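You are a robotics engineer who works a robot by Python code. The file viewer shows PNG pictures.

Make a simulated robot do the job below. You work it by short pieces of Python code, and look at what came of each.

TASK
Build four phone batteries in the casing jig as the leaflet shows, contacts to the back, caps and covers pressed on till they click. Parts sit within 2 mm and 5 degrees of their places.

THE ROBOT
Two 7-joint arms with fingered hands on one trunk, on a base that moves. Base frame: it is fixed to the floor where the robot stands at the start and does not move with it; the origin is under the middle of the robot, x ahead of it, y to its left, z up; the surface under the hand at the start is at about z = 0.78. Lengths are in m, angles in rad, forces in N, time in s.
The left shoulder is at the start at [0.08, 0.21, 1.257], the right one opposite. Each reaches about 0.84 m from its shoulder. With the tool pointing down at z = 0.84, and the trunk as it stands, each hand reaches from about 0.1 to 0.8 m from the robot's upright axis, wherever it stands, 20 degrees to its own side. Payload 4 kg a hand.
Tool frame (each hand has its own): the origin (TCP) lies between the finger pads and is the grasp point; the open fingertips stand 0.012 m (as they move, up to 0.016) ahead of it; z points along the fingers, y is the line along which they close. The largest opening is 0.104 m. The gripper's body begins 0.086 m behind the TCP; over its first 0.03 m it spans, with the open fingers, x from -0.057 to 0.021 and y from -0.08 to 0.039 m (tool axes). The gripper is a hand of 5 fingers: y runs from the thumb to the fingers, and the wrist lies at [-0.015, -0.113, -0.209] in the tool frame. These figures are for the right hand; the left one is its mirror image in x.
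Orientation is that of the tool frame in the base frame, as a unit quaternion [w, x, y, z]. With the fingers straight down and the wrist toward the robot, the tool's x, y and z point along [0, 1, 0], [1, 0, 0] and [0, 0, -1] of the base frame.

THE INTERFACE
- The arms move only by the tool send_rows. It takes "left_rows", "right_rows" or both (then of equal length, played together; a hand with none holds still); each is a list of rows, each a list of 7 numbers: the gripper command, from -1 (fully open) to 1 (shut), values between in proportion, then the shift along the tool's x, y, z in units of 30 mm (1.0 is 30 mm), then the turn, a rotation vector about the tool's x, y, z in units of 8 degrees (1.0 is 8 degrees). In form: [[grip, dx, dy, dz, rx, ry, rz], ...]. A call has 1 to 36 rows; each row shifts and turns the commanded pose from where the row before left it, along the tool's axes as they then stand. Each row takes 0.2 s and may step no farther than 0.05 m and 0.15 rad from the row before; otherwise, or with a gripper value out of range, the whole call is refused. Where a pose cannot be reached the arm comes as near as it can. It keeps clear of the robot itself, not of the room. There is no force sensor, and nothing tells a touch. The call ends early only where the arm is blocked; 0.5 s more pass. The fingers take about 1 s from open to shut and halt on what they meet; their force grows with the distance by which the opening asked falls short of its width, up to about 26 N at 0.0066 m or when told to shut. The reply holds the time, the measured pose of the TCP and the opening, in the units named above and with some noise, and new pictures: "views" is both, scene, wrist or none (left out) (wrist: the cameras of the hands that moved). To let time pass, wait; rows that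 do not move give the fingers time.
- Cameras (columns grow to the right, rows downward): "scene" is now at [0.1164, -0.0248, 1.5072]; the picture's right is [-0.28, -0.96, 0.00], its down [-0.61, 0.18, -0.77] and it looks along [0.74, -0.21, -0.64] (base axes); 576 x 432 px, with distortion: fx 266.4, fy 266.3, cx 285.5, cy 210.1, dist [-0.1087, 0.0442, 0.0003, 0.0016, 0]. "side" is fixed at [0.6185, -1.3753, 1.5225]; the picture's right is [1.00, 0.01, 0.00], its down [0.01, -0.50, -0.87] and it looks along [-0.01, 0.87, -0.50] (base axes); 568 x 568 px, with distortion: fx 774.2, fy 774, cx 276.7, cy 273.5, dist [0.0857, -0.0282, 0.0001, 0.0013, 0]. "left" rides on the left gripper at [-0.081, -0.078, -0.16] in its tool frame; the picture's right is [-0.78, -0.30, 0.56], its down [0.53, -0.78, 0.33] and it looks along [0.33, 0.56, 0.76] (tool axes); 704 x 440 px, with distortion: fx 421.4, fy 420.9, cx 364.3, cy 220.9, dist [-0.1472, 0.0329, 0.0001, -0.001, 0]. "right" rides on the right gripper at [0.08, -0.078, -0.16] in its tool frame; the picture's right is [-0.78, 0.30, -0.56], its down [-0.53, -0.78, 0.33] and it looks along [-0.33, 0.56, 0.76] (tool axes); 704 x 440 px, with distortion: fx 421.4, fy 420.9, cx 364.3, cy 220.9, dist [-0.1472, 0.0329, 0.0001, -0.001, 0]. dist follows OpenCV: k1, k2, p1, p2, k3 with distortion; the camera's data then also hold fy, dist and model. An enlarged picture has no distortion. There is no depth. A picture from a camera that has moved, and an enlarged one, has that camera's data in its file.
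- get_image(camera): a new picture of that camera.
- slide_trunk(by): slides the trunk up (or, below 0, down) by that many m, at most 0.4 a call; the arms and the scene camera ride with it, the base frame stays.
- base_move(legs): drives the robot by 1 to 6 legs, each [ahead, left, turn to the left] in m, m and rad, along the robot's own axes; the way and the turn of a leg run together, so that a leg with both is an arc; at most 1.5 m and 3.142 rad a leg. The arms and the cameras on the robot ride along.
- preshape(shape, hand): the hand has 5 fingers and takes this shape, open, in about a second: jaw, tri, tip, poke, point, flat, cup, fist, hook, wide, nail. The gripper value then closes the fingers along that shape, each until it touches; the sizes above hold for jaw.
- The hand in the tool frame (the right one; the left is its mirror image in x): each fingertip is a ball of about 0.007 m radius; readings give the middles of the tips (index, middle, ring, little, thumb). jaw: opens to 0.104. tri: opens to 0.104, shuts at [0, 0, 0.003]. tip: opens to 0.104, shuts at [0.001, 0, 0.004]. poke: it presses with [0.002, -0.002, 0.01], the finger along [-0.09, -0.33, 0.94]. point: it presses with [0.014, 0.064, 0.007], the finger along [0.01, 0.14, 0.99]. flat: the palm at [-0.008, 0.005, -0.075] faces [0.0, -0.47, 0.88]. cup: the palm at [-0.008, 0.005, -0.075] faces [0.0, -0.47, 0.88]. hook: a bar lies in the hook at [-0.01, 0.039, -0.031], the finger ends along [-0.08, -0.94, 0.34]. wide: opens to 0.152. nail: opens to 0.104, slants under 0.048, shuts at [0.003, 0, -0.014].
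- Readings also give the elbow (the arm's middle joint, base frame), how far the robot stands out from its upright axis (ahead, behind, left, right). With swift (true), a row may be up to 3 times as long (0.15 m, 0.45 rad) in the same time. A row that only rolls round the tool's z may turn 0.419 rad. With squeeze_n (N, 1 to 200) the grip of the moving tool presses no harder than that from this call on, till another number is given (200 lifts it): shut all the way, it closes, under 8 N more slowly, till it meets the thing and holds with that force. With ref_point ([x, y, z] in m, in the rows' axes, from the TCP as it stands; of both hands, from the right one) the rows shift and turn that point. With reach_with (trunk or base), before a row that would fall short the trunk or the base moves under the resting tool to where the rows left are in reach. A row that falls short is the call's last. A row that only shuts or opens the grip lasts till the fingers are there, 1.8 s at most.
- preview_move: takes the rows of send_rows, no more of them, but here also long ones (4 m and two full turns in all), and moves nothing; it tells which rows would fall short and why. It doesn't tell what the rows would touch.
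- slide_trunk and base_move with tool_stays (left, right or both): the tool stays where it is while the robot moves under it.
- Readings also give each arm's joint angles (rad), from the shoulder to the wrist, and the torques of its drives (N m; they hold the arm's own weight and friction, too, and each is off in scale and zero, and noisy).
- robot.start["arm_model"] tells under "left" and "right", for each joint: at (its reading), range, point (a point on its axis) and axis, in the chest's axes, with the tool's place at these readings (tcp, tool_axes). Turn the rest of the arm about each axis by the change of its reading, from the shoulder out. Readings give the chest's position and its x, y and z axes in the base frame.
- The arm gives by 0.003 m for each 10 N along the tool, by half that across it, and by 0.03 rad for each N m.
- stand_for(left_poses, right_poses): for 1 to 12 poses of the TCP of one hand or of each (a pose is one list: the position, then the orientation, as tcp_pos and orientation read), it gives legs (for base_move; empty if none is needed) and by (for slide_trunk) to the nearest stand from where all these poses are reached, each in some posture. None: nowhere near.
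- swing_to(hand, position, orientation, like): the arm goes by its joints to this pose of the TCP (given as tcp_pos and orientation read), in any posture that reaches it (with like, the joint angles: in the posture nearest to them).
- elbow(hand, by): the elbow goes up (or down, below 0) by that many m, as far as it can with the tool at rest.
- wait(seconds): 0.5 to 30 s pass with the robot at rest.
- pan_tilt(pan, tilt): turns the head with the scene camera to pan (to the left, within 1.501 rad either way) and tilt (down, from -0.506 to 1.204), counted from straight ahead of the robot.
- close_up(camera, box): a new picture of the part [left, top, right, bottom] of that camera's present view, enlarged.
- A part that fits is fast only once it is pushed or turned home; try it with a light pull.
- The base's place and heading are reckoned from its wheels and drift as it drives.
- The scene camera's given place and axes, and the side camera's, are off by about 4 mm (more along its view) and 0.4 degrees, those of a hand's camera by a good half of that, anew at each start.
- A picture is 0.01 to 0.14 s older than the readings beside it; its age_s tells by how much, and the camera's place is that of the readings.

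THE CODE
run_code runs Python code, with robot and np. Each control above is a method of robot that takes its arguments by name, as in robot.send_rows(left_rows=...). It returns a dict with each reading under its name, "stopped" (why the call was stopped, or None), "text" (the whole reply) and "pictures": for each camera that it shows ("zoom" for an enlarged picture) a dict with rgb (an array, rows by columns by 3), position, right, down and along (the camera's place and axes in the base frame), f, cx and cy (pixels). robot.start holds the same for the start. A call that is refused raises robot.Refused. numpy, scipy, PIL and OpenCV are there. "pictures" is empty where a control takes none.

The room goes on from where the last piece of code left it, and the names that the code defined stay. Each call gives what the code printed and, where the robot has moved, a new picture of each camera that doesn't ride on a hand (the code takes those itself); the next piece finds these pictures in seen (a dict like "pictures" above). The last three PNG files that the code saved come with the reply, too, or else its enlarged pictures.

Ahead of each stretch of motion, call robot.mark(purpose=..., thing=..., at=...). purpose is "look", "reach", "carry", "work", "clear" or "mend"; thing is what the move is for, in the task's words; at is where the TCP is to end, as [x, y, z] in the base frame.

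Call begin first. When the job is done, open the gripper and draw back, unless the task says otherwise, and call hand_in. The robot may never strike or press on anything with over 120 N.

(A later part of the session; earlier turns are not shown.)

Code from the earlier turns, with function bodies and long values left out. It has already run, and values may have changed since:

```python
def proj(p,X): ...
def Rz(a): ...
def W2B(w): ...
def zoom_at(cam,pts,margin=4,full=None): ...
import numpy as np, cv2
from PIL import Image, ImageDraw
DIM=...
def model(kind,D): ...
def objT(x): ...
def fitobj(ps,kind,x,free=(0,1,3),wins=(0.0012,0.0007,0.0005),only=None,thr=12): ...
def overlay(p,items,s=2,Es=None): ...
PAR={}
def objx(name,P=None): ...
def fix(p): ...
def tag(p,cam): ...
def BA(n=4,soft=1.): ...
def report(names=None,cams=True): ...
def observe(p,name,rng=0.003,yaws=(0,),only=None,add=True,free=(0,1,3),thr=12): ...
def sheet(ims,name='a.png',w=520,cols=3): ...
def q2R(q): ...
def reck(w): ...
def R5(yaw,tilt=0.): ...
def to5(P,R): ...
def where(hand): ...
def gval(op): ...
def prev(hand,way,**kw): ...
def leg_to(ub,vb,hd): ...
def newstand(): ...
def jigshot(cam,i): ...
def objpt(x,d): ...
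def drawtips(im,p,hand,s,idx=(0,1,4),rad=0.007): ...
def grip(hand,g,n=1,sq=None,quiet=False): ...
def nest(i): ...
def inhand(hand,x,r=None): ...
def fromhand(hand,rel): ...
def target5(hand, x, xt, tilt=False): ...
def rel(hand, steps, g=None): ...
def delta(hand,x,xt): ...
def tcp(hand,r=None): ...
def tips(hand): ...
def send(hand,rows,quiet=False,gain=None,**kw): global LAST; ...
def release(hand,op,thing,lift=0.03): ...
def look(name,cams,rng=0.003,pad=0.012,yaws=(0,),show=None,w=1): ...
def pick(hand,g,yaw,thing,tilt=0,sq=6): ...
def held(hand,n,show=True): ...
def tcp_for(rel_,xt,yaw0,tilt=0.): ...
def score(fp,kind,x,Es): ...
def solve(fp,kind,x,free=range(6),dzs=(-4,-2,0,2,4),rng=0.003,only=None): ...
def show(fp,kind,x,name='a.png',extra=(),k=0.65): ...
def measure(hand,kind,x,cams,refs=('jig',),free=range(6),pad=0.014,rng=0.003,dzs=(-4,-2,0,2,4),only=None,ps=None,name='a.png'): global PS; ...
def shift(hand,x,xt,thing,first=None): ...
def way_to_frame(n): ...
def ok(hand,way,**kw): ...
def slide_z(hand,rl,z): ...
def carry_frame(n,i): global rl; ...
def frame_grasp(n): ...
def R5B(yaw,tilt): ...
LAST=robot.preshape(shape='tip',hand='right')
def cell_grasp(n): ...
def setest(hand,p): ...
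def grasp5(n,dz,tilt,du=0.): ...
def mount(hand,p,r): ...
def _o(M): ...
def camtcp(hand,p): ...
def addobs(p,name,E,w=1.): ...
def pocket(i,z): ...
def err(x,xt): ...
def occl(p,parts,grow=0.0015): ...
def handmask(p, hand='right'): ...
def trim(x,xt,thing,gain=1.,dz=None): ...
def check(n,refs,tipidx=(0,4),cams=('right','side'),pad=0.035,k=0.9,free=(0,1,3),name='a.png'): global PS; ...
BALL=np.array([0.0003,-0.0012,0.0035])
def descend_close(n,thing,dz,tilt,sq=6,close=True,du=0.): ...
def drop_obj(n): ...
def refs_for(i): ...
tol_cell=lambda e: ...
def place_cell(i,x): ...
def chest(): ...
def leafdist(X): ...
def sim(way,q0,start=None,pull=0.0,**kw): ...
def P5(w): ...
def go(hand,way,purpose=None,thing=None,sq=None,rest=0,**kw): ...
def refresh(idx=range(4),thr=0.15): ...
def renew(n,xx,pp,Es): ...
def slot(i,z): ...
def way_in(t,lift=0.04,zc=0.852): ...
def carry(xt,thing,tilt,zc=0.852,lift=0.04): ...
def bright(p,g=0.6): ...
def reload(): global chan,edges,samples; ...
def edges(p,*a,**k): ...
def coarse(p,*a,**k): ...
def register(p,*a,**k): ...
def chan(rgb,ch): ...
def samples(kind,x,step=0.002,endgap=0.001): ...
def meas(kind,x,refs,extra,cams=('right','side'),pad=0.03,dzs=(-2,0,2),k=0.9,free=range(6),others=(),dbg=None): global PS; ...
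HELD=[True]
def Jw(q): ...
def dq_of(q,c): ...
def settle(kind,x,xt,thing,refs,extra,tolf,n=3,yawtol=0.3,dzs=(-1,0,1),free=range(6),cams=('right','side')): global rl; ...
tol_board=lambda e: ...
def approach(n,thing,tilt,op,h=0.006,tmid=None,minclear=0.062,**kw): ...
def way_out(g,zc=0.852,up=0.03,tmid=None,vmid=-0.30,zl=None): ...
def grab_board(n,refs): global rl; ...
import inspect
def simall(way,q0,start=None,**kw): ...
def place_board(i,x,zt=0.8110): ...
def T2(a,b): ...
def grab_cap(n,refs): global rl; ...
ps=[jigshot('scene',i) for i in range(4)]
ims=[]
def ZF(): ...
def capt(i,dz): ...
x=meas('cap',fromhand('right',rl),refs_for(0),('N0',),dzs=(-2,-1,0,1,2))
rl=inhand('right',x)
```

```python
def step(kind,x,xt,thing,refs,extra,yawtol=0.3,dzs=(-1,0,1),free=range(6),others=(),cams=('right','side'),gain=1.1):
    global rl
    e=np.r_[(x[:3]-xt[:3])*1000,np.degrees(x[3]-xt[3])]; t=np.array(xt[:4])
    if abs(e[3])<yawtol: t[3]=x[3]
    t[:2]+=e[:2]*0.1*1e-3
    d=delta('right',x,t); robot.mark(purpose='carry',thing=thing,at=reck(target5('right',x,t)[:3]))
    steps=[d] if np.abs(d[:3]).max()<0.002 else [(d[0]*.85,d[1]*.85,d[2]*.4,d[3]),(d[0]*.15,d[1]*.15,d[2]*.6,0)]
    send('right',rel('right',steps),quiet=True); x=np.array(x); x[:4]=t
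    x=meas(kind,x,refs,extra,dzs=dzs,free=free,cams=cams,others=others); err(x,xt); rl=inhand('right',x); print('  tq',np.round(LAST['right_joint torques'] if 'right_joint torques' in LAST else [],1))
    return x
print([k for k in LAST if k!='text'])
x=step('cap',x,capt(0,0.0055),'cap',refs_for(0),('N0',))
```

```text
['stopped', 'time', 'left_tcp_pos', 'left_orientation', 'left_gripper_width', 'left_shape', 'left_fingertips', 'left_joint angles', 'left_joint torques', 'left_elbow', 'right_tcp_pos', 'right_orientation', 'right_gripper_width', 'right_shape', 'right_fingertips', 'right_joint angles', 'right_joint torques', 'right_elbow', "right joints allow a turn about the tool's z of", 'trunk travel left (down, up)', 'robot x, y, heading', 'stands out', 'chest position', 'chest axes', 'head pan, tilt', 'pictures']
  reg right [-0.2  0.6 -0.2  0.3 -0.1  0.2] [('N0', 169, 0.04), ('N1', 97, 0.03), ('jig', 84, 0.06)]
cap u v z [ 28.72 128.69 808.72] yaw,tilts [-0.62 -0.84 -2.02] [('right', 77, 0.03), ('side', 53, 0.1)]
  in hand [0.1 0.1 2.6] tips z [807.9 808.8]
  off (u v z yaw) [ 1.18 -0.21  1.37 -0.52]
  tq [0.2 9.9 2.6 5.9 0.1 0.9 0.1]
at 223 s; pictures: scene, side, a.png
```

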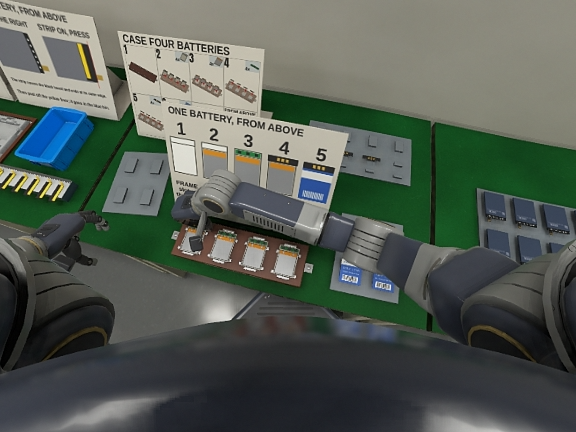

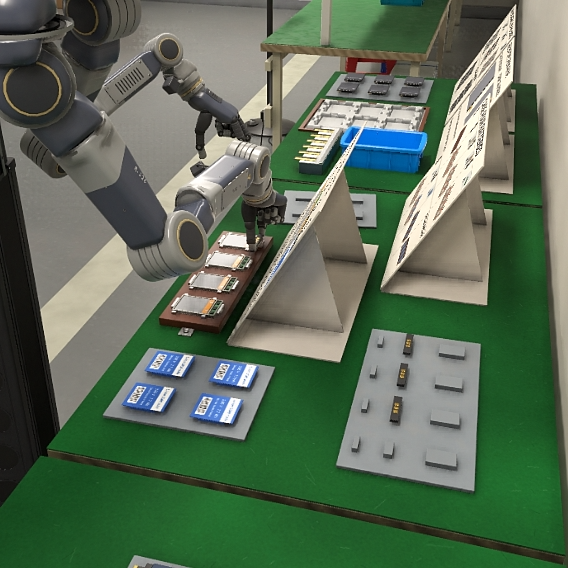

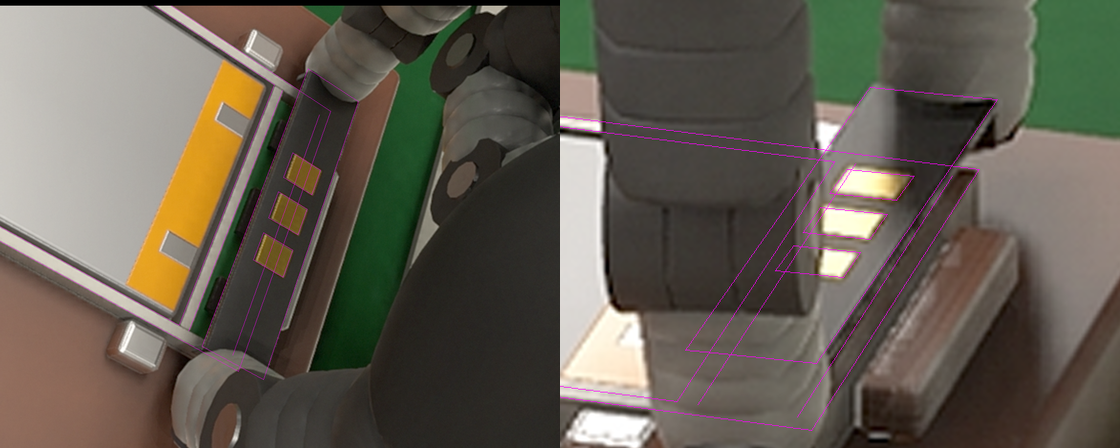

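```python
x=step('cap',x,capt(0,0.0048),'cap',refs_for(0),('N0',))
```

```text
reg right [ 0.3  0.2 -1.2  0.9 -0.3 -0.7] [('N0', 169, 0.04), ('N1', 95, 0.03), ('jig', 85, 0.06)]
cap u v z [ 27.83 129.41 807.21] yaw,tilts [ 0.87 -1.01 -2.28] [('right', 76, 0.04), ('side', 49, 0.12)]
  in hand [-0.4  0.1  2.5] tips z [806.2 807.2]
  off (u v z yaw) [0.29 0.51 0.56 0.98]
  tq [ 0.6 10.   2.3  5.9  0.1  0.7 -0. ]
at 223 s; pictures: scene, side, a.png
```

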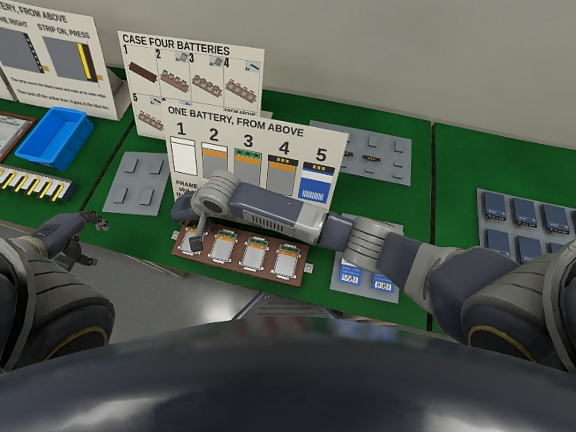

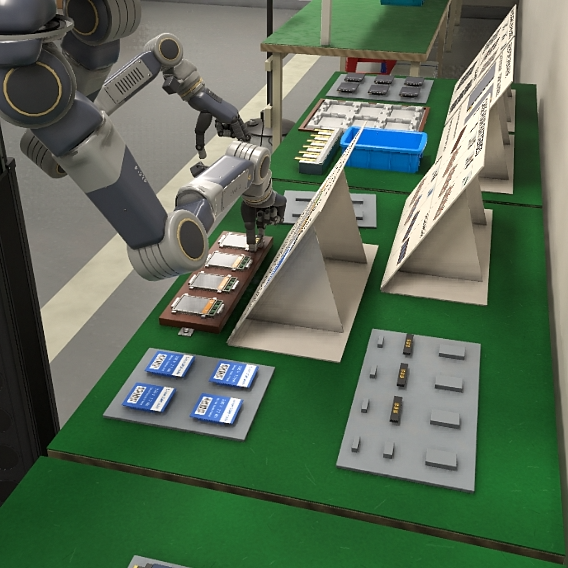

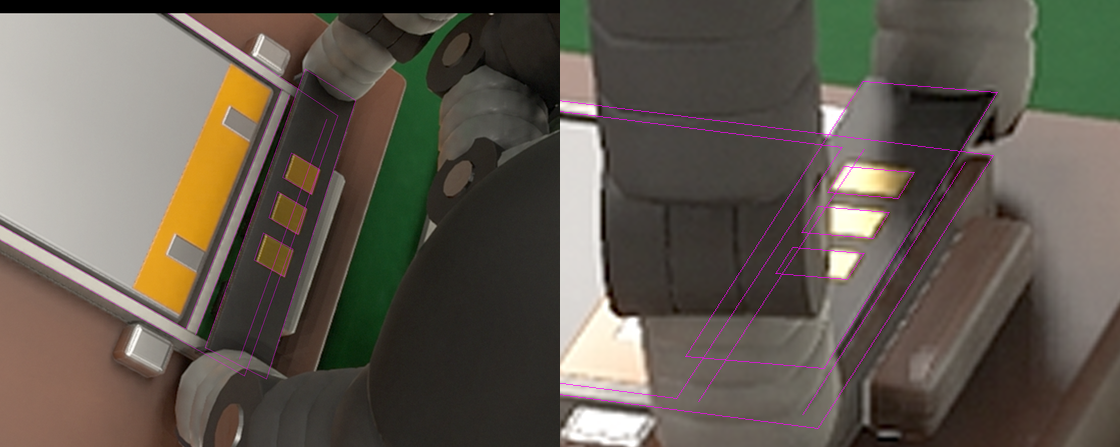

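```python
def lower(kind,x,xt,thing,refs,extra,yawtol=0.4,dzs=(-1,0,1,2),free=range(6),others=(),cams=('right','side'),g=1.0):
    global rl
    e=np.r_[(x[:3]-xt[:3])*1000,np.degrees(x[3]-xt[3])]; t=np.array(xt[:4])
    if abs(e[3])<yawtol: t[3]=x[3]
    else: t[3]=x[3]-0.8*(x[3]-xt[3])
    d=delta('right',x,t); robot.mark(purpose='carry',thing=thing,at=reck(target5('right',x,t)[:3]))
    send('right',rel('right',[(d[0]*g,d[1]*g,d[2]*0.1,d[3]),(0,0,d[2]*.45,0),(0,0,d[2]*.45,0)]),quiet=True); x=np.array(x); x[:4]=t
    x=meas(kind,x,refs,extra,dzs=dzs,free=free,cams=cams,others=others); err(x,xt); rl=inhand('right',x); print('  tq',np.round(LAST['right_joint torques'],1))
    return x
x=lower('cap',x,capt(0,0.0026),'cap',refs_for(0),('N0',))
```

```text
reg right [ 0.6 -0.2 -2.3 -0.2  0.7  0.2] [('N0', 167, 0.06), ('N1', 96, 0.05), ('jig', 82, 0.07)]
cap u v z [ 27.19 128.73 805.53] yaw,tilts [ 0.38 -0.52 -4.07] [('right', 75, 0.09), ('side', 51, 0.13)]
  in hand [-0.6  0.4  3. ] tips z [805. 806.]
  off (u v z yaw) [-0.34 -0.17  1.09  0.49]
  tq [ 0.3 10.1  2.4  4.9  0.1  0.7 -0. ]
at 224 s; pictures: scene, side, a.png
```

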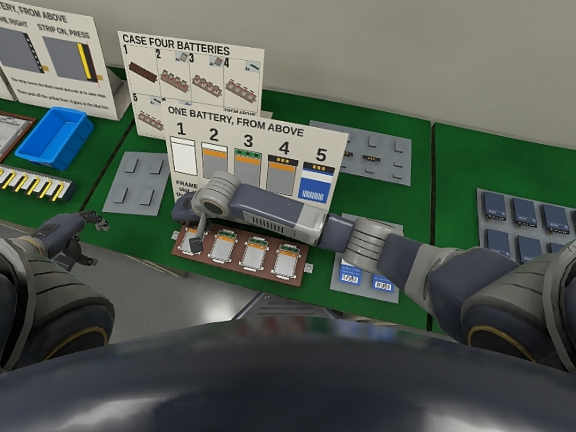

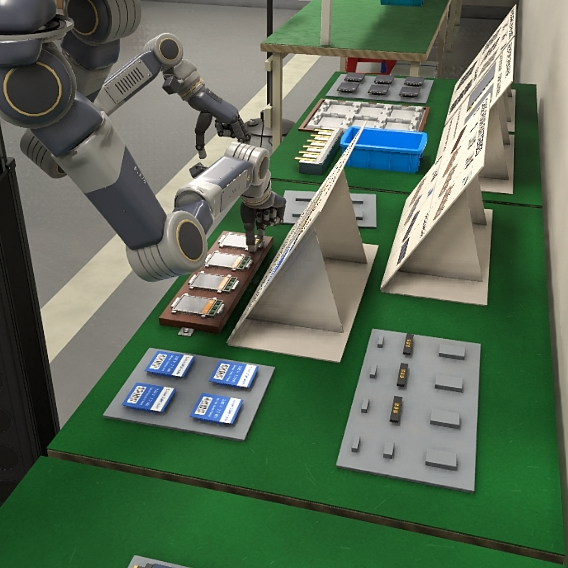

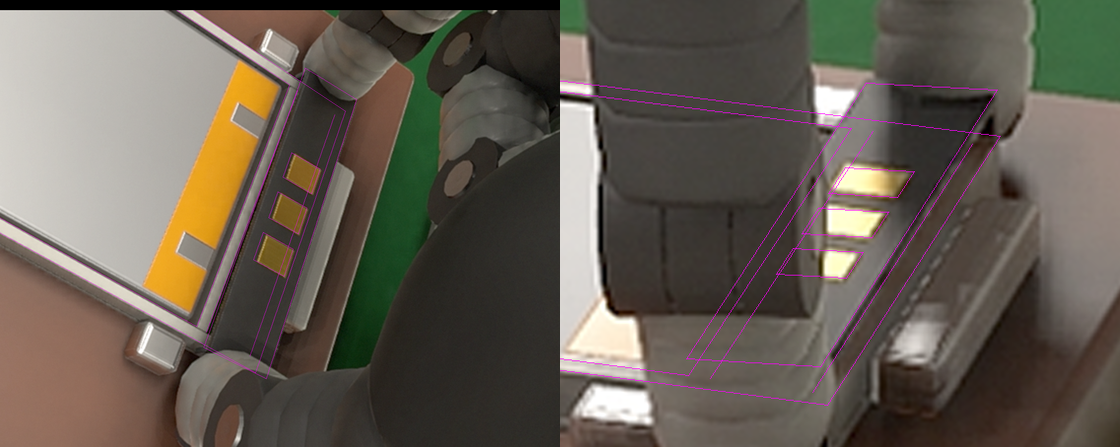

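```python
def ends(x,cams=('right','side'),name='c.png',lip=0.0042,extra=()):
    ims=[]; R,t=objT(x)
    for c in cams:
        for s in (1,-1):
            X=np.array([[du,s*0.027+dv,dz] for du in(-.009,.009) for dv in (-.006,.006) for dz in(-0.008,0.002)])@R.T+t
            p=zoom_at(c,X); p=p if 'cam' in p else tag(p,c)
            im=Image.fromarray(bright(p,0.55)['rgb']); c_=proj(fix(p),X); m=(c_.max(0)+c_.min(0))/2; h=np.ptp(c_,axis=0).max()*0.7
            ims.append(im.crop((m[0]-h,m[1]-h,m[0]+h,m[1]+h)).resize((600,600),Image.LANCZOS))
    sheet(ims,name,w=600)
ends(x)
```

```text
at 224 s; pictures: c.png
```

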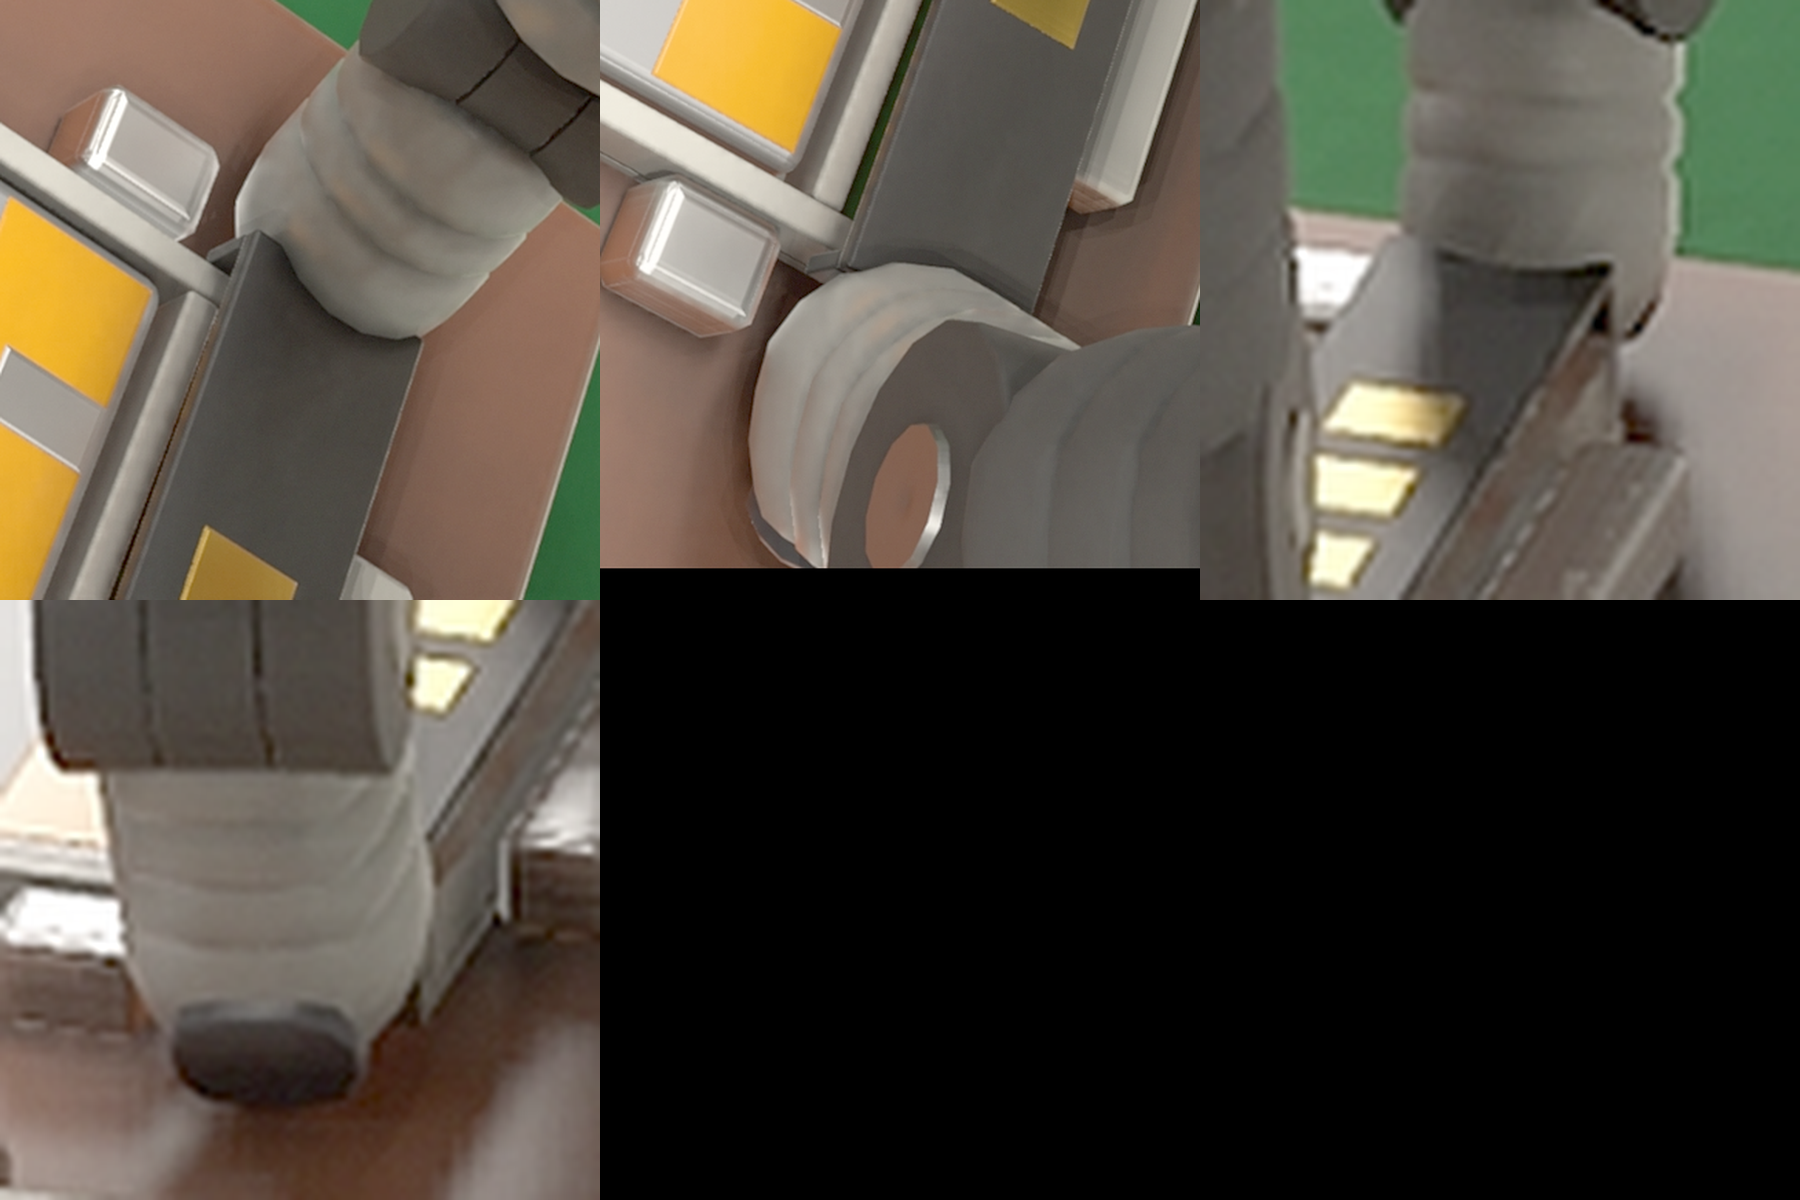

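```python
release('right',0.063,'cap',lift=0.0); HELD[0]=False
x=meas('cap',capt(0,0.0022),refs_for(0),('N0',),dzs=(-1,0,1,2)); err(x,capt(0,0.0)); ends(x)
```

```text
right 1 rows t=225.7 [ 26.84 128.31 808.64  90.5    0.22   0.08] dev [ 0.5 -0.1  0.3] [ 0.1 -0.  -0.2] open 0.067 elb [ 0.02 -0.28  1.  ] q [-0.43  0.58 -0.87  1.17  0.54 -0.93 -0.17]
  reg right [ 0.5  0.2 -1.4 -0.   0.5 -0.3] [('N0', 167, 0.06), ('N1', 97, 0.04), ('jig', 85, 0.06)]
cap u v z [ 27.4  128.48 804.43] yaw,tilts [-0.51 -0.43 -1.49] [('right', 77, 0.05), ('side', 55, 0.12)]
  in hand [-0.1  0.2  3.2] tips z [804. 805.]
  off (u v z yaw) [-0.14 -0.42  2.58 -0.4 ]
at 226 s; pictures: scene, side, a.png, c.png
```

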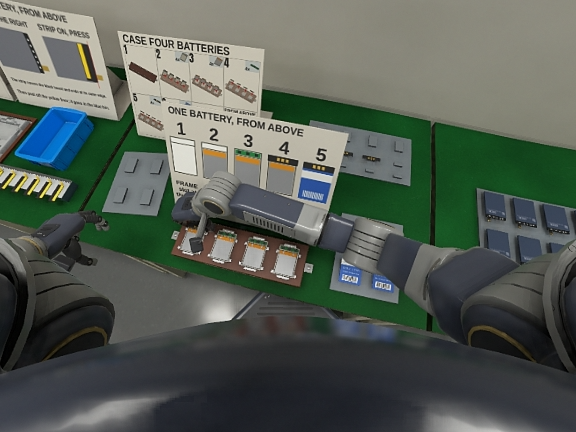

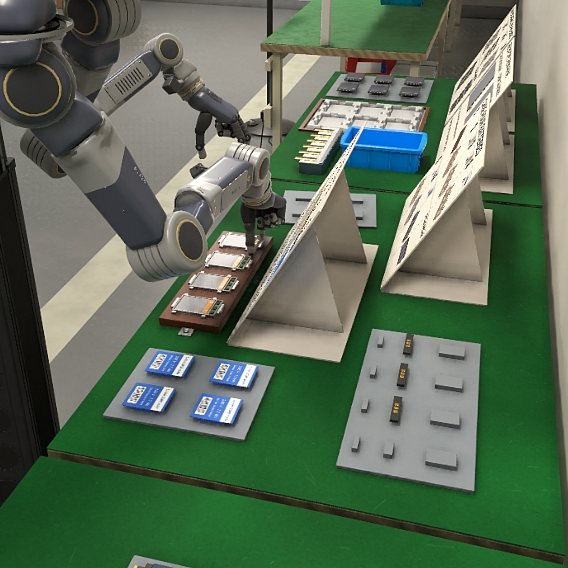

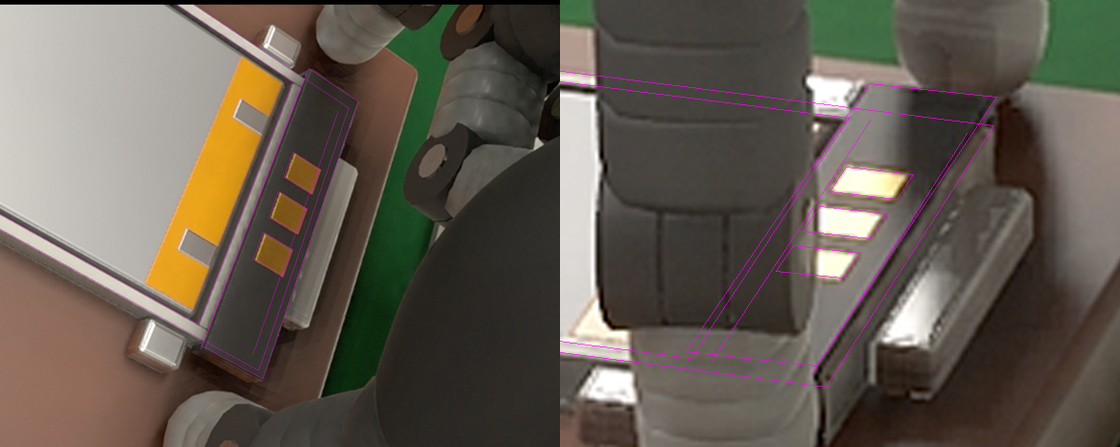

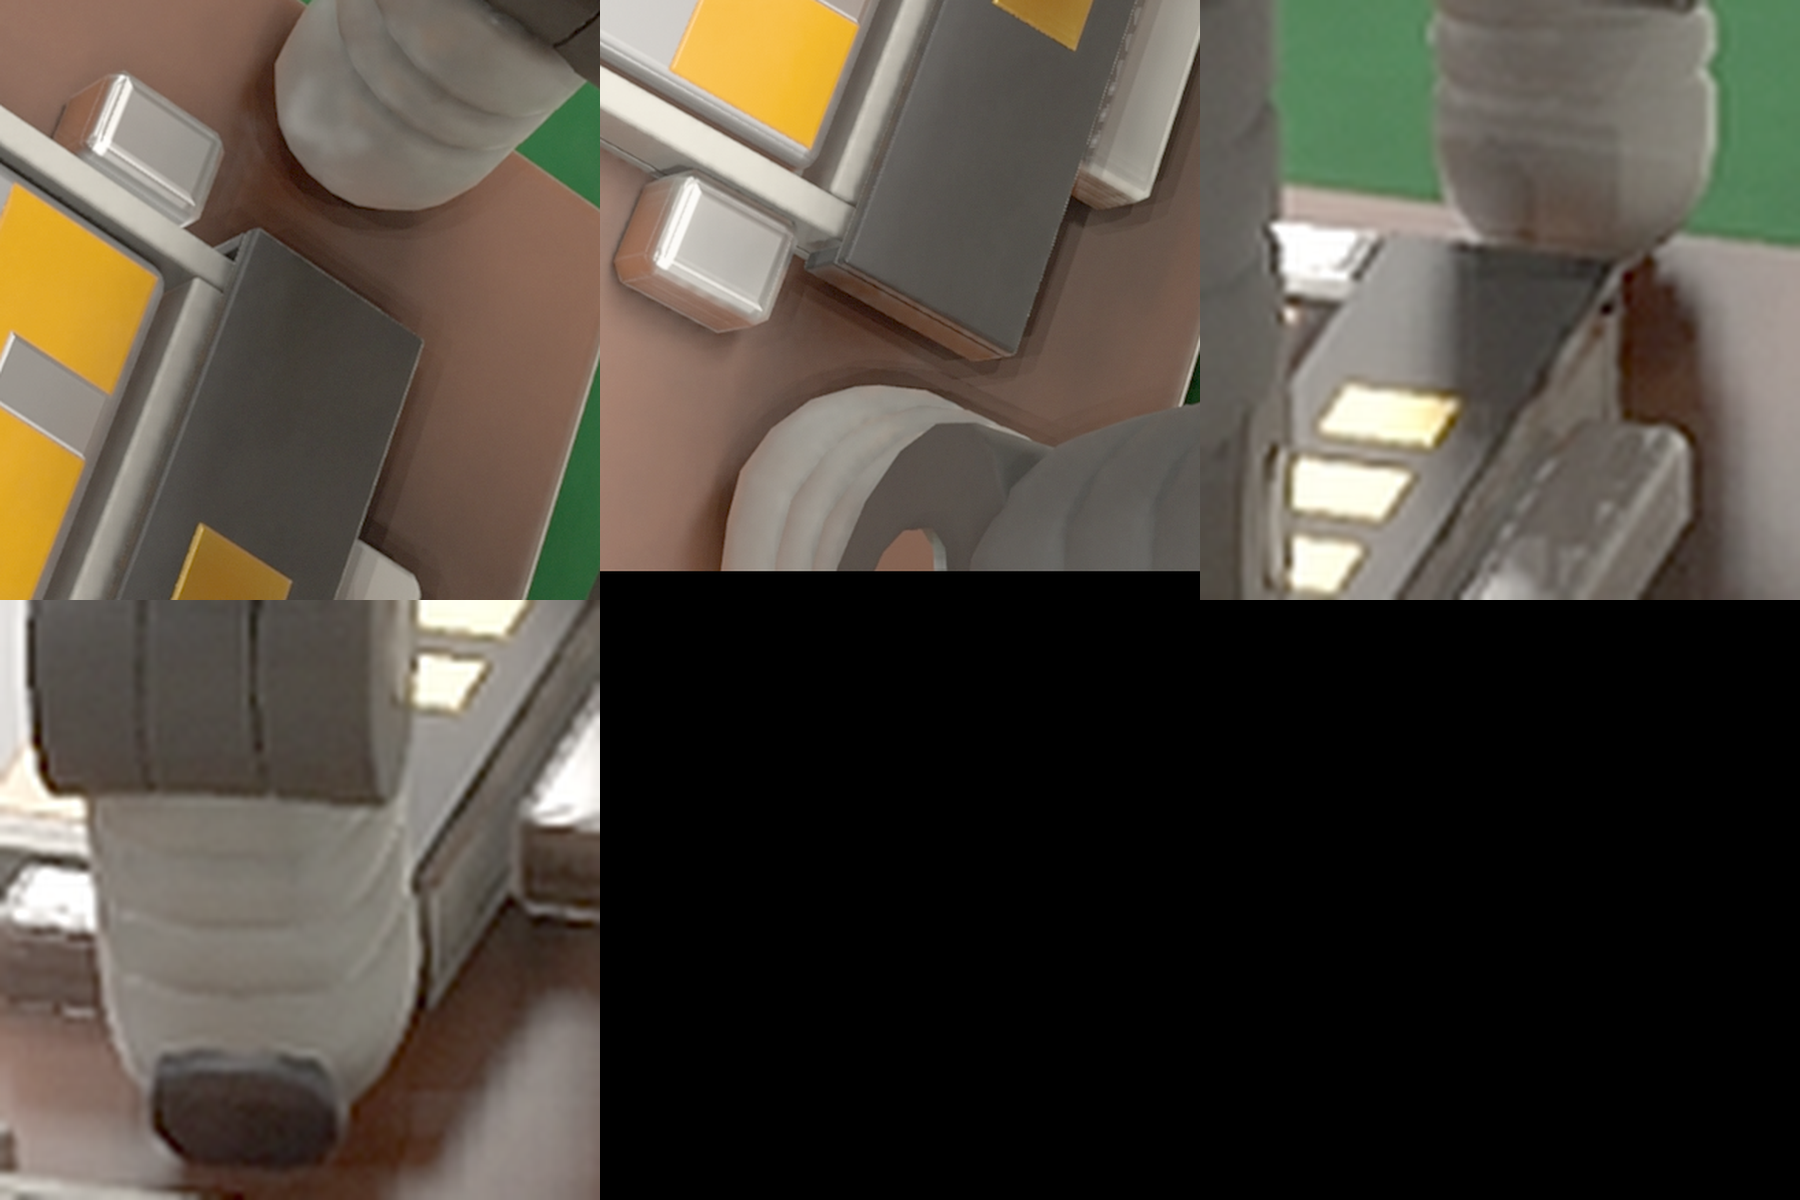

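```python
xc=np.array(x); print(BALL, (tips('right')[[0,4]]*1000).round(1))
def over(xc,thing,op=0.016,h=0.0115,du=0.):
    t=tips('right')[[0,4]].mean(0); tg=objpt(xc[:4],[du,0,h]); d=tg-t
    rows=rel('right',[(0,0,d[2]*0.75),(d[0]*.5,d[1]*.5,d[2]*0.25)])+rel('right',[(d[0]*.5,d[1]*.5,0)],g=gval(op))+rel('right',[(0,0,0)],g=gval(op))
    robot.mark(purpose='reach',thing=thing,at=reck(to5(*tcp('right'))[:3]+d)); send('right',rows)
over(xc,'cap')
def capcheck(i,z,cams=('right','side')):
    x=meas('cap',capt(i,z),refs_for(i),('N%d'%i,),dzs=(-1,0,1),cams=cams); err(x,capt(i,0.0)); t=tips('right')[[0,4]]
    print('  tips in cap frame',(((t-x[:3])@Rz(x[3]))*1000).round(1).tolist(),'tq',np.round(LAST['right_joint torques'],1)); return x
x=capcheck(0,0.0024)
```

```text
[ 0.0003 -0.0012  0.0035] [[ 26.4 169.1 804. ]
 [ 27.7  87.9 805. ]]
right 4 rows t=228.1 [ 27.6  128.05 818.25  90.55   0.22   0.11] dev [-0.2 -0.6 -2.1] [ 0.2 -0.  -0.1] open 0.0167 elb [ 0.02 -0.28  1.  ] q [-0.43  0.59 -0.86  1.19  0.54 -0.96 -0.16]
  reg right [ 0.9  0.3 -0.9  0.   1.5 -0.6] [('N0', 169, 0.05), ('N1', 99, 0.04), ('jig', 76, 0.05)]
cap u v z [ 27.47 128.51 804.37] yaw,tilts [-0.08  0.38 -0.95] [('right', 60, 0.02), ('side', 45, 0.09)]
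  in hand [ 1.   0.3 13.8] tips z [815.2 815.4]
  off (u v z yaw) [-0.06 -0.39  2.52  0.03]
  tips in cap frame [[0.4, 12.6, 10.9], [0.6, -15.5, 11.0]] tq [-0.  10.4  2.5  5.6  0.1  0.8  0. ]
at 228 s; pictures: scene, side, a.png
```

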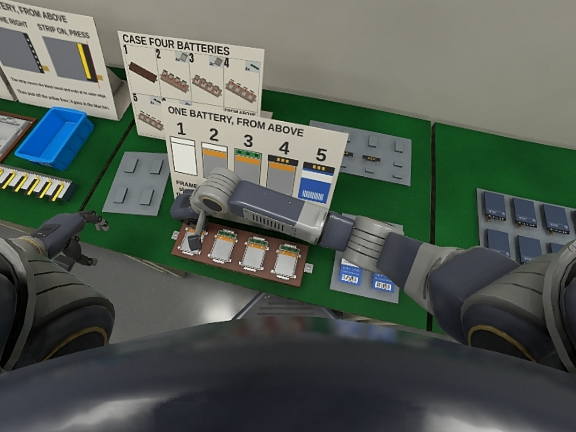

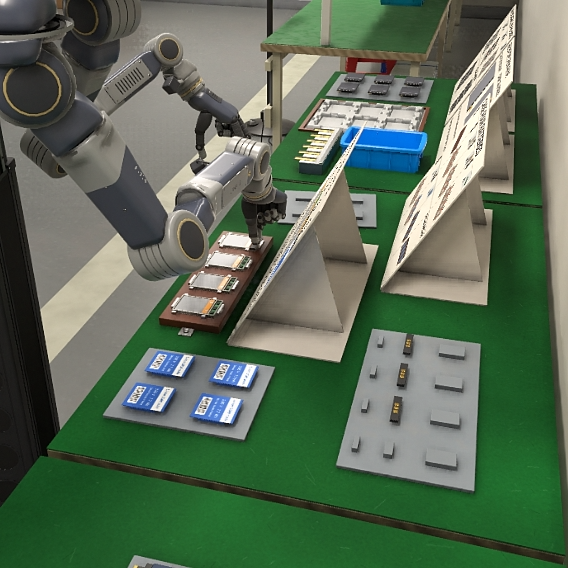

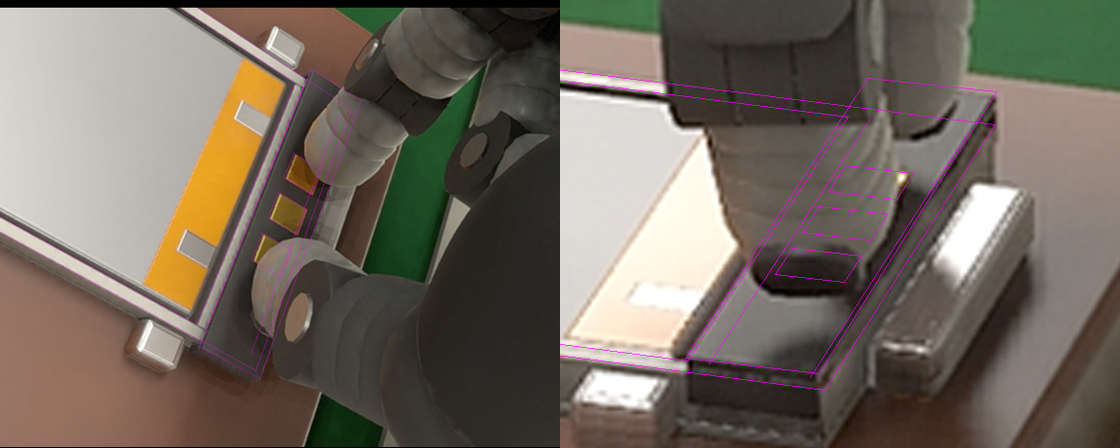

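```python
def sidezoom(i,du=0.0325,name=None):
    n=objx('N%d'%i); X=W2B(np.array([objpt(n,[du+a,b,c]) for a in(-.012,.012) for b in(-.03,-.012) for c in(-.006,.004)]))
    p=zoom_at('side',X); p=p if 'cam' in p else tag(p,'side'); c_=proj(fix(p),X); m=(c_.max(0)+c_.min(0))/2; h=np.ptp(c_,axis=0).max()*0.6
    return Image.fromarray(bright(p,0.6)['rgb']).crop((m[0]-h,m[1]-h,m[0]+h,m[1]+h)).resize((600,600),Image.LANCZOS)
im0=sidezoom(0); tq0=np.array(LAST['right_joint torques']); q0=np.array(LAST['right_joint angles']); z0=where('right')
def force(tq0):
    J=Jw(np.array(LAST['right_joint angles'])); dt=np.array(LAST['right_joint torques'])-tq0
    return np.linalg.lstsq(J[:3].T,dt,rcond=None)[0].round(1)
robot.mark(purpose='work',thing='cap',at=reck(to5(*tcp('right'))[:3]+[0,0,-0.006]))
send('right',rel('right',[(-0.0004,0.0014,-0.003),(0,0,-0.002),(0,0,-0.002),(0,0,-0.002),(0,0,-0.002),(0,0,0)]))
x=capcheck(0,0.0015); print(z0,where('right'),force(tq0))
sheet([im0,sidezoom(0)],'c.png',w=600)
```

```text
right 6 rows t=229.8 [ 27.73 130.06 810.53  90.57   0.23   0.06] dev [-1.   1.1  8.4] [-0.2  0.  -0.1] open 0.0139 elb [ 0.02 -0.28  1.  ] q [-0.44  0.6  -0.86  1.17  0.54 -0.95 -0.16]
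  reg right [ 0.2  0.7  0.6 -0.5  1.7  0.9] [('N0', 167, 0.09), ('N1', 93, 0.07), ('jig', 74, 0.17)]
cap u v z [ 27.01 128.86 803.24] yaw,tilts [0.19 0.75 2.33] [('right', 63, 0.04), ('side', 41, 0.14)]
  in hand [ 1.  -1.9 11.4] tips z [811.1 811.9]
  off (u v z yaw) [-0.52 -0.04  1.4   0.29]
  tips in cap frame [[1.1, 16.0, 7.9], [0.5, -13.3, 8.6]] tq [-0.9  5.5  0.2  0.7 -0.2 -0.3 -0.1]
[ 28.51 128.24 818.16  90.55   0.22   0.12] [ 28.02 130.8  814.69  90.49   0.25  -0.07] [-0.  0. -0.]
at 230 s; pictures: scene, side, a.png, c.png
```

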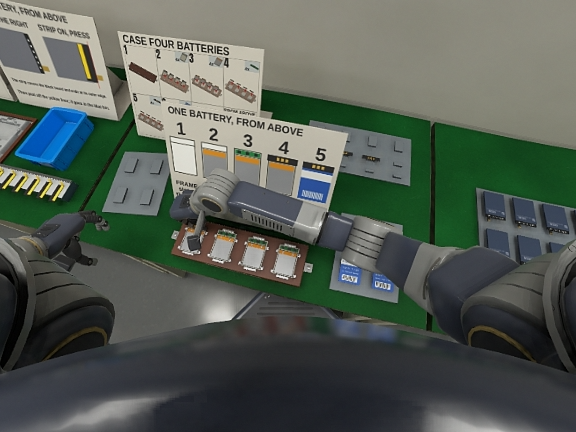

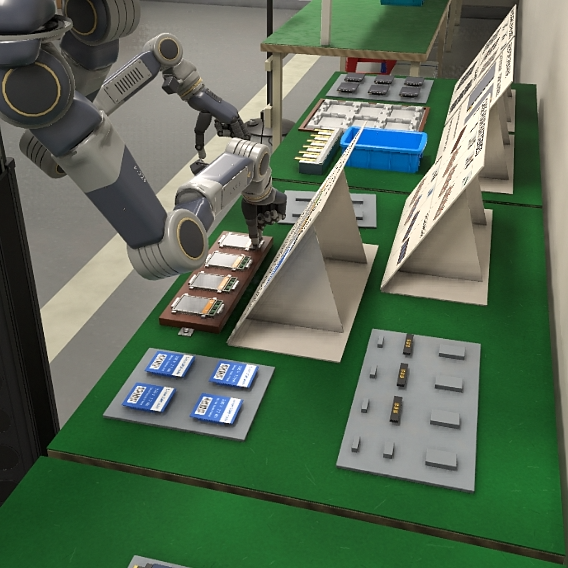

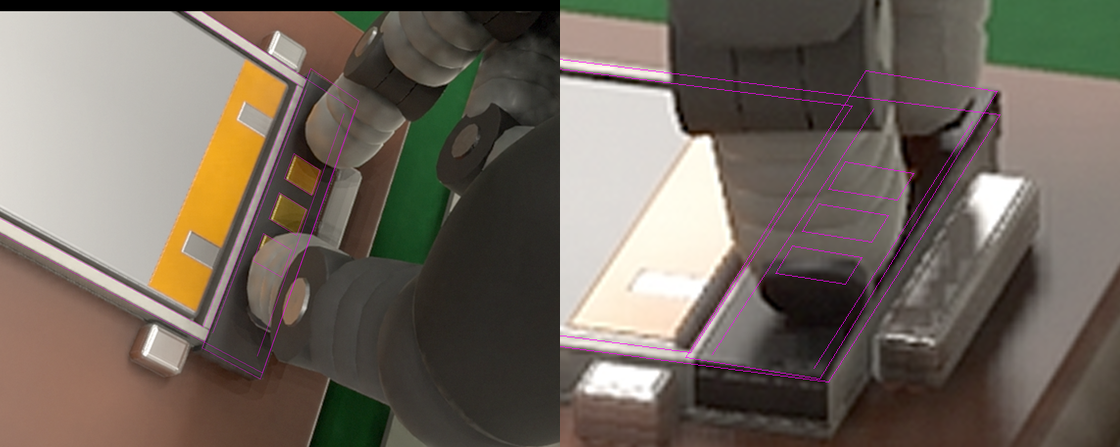

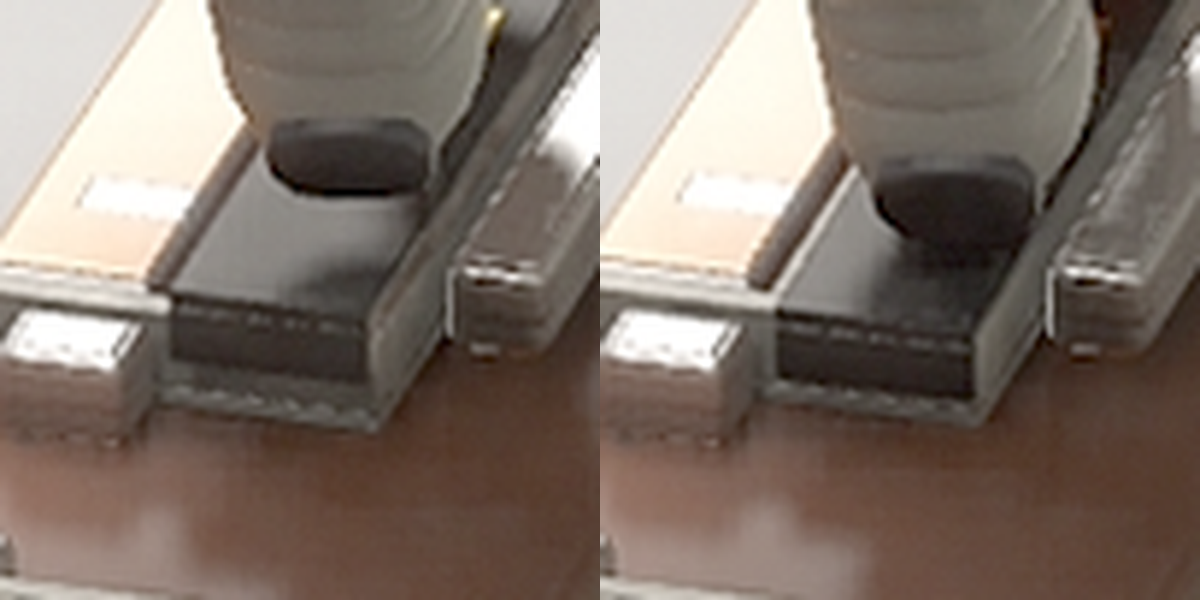

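```python
def force(tq0):
    J=Jw(np.array(LAST['right_joint angles']))/1000; dt=np.array(LAST['right_joint torques'])-tq0
    return np.linalg.lstsq(J[:3].T,dt,rcond=None)[0].round(1)
print(force(tq0)); im1=sidezoom(0)
send('right',rel('right',[(0,0,-0.0025),(0,0,-0.0025),(0,0,0)])); print(force(tq0))
x=capcheck(0,0.0013); im2=sidezoom(0)
sheet([im0,im1,im2],'c.png',w=600)
```

```text
[ -0.1   4.  -14.7]
right 3 rows t=230.7 [ 27.89 130.9  811.69  90.53   0.25  -0.07] dev [-0.3  0.2  5. ] [-0.  -0.  -0.1] open 0.016 elb [ 0.02 -0.28  1.  ] q [-0.44  0.6  -0.86  1.16  0.54 -0.94 -0.16]
[ -0.1   5.  -21.4]
  reg right [ 0.2  0.7  0.7 -0.7  1.6  0.8] [('N0', 166, 0.1), ('N1', 92, 0.06), ('jig', 75, 0.17)]
cap u v z [ 27.05 128.99 803.11] yaw,tilts [-0.1   0.64  1.96] [('right', 59, 0.04), ('side', 40, 0.17)]
  in hand [ 1.  -2.6 11.2] tips z [810.2 810.7]
  off (u v z yaw) [-0.49  0.09  1.27  0.  ]
  tips in cap frame [[-0.2, 16.5, 7.1], [1.0, -14.0, 7.6]] tq [-0.8  2.8 -1.1 -1.4 -0.4 -0.5 -0.2]
at 231 s; pictures: scene, side, a.png, c.png
```

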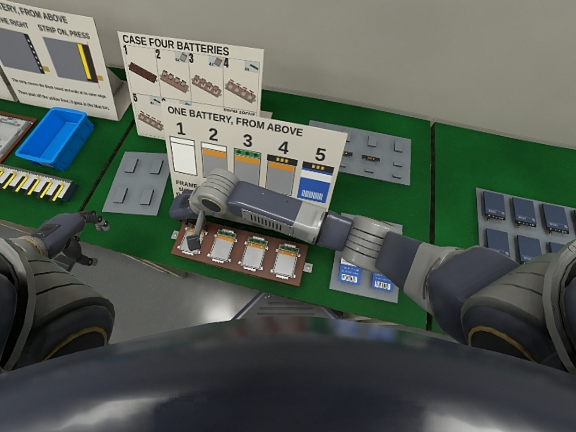

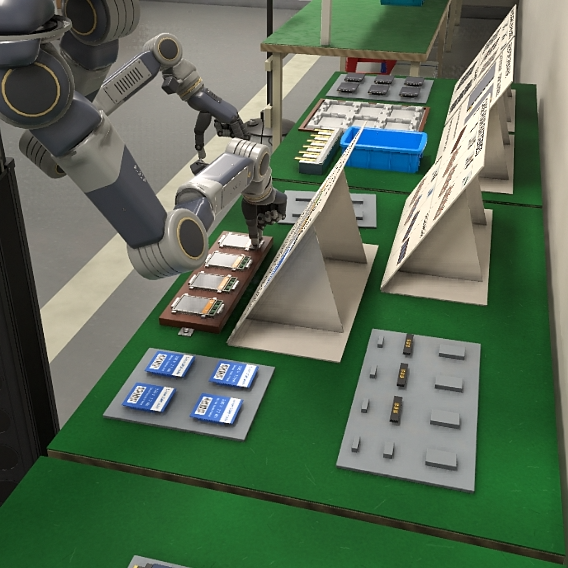

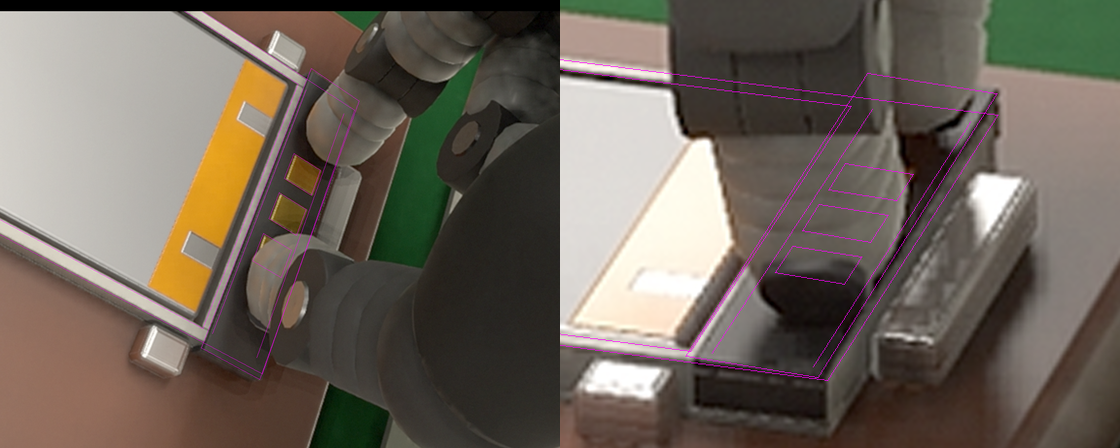

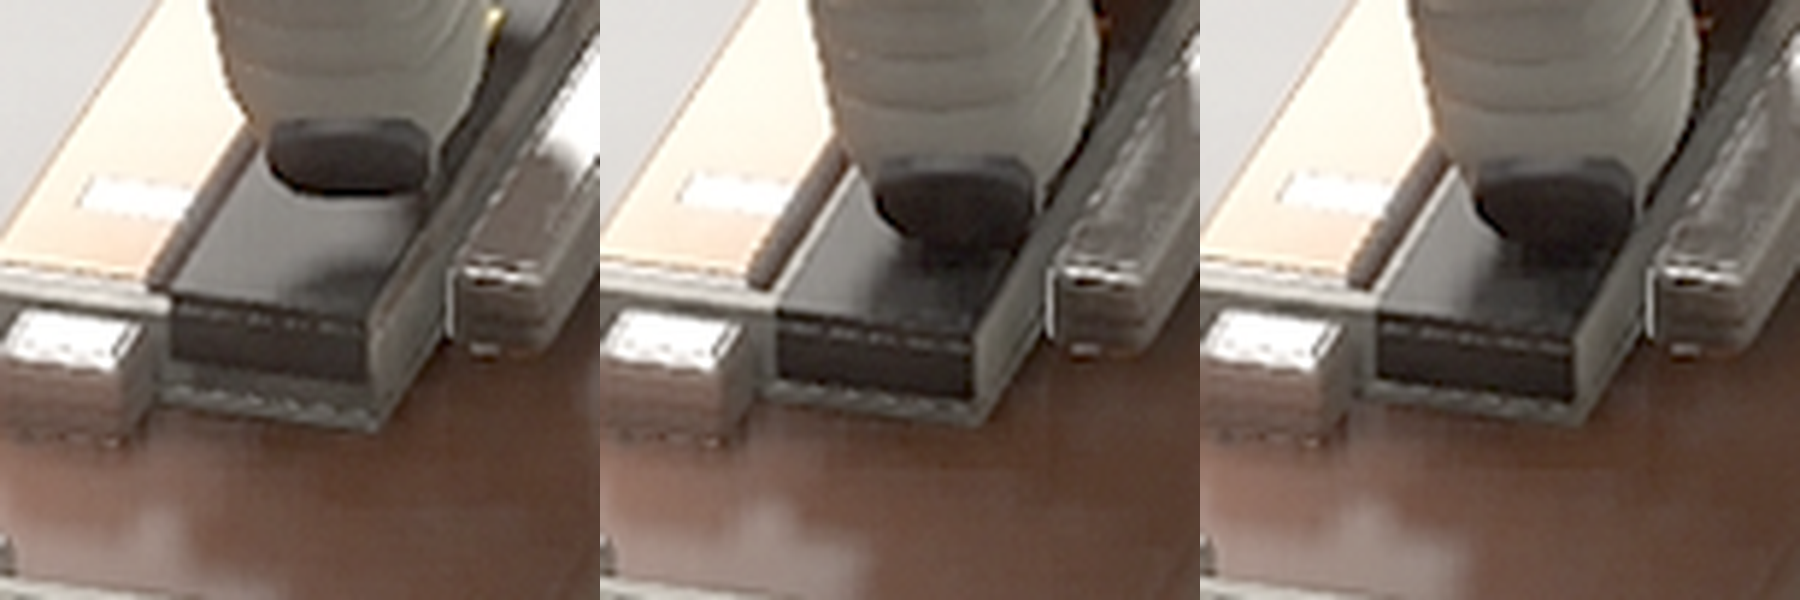

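```python
def unpress(d,thing,op=0.066,up=0.008):
    w=to5(*tcp('right')); robot.mark(purpose='clear',thing=thing,at=reck(w[:3]+[0,0,up+0.004]))
    send('right',rel('right',[(0,0,d*0.5),(0,0,d*0.5)])+rel('right',[(0,0,up)],g=gval(op)))
unpress(0.016,'cap')
x=capcheck(0,0.0012); sheet([im0,im2,sidezoom(0)],'c.png',w=600)
```

```text
right 3 rows t=231.8 [ 27.96 130.74 833.5   90.48   0.28  -0.08] dev [ -0.3  -2.  -12. ] [ 0.3  0.1 -0. ] open 0.0619 elb [ 0.02 -0.28  1.  ] q [-0.43  0.6  -0.86  1.21  0.53 -0.99 -0.15]
  reg right [-0. -0.  0.  0. -0.  0.] [('N0', 162, 0.18), ('N1', 99, 0.24), ('jig', 88, 0.22)]
cap u v z [ 27.26 129.17 803.54] yaw,tilts [ 0.37  0.07 -1.11] [('right', 77, 0.04), ('side', 59, 0.05)]
  in hand [ 0.3 -0.1 22.7] tips z [821.7 823.5]
  off (u v z yaw) [-0.28  0.27  1.7   0.47]
  tips in cap frame [[0.1, 40.8, 18.2], [0.5, -39.5, 20.0]] tq [-0.5 10.8  2.4  5.2  0.2  0.8  0. ]
at 232 s; pictures: scene, side, a.png, c.png
```

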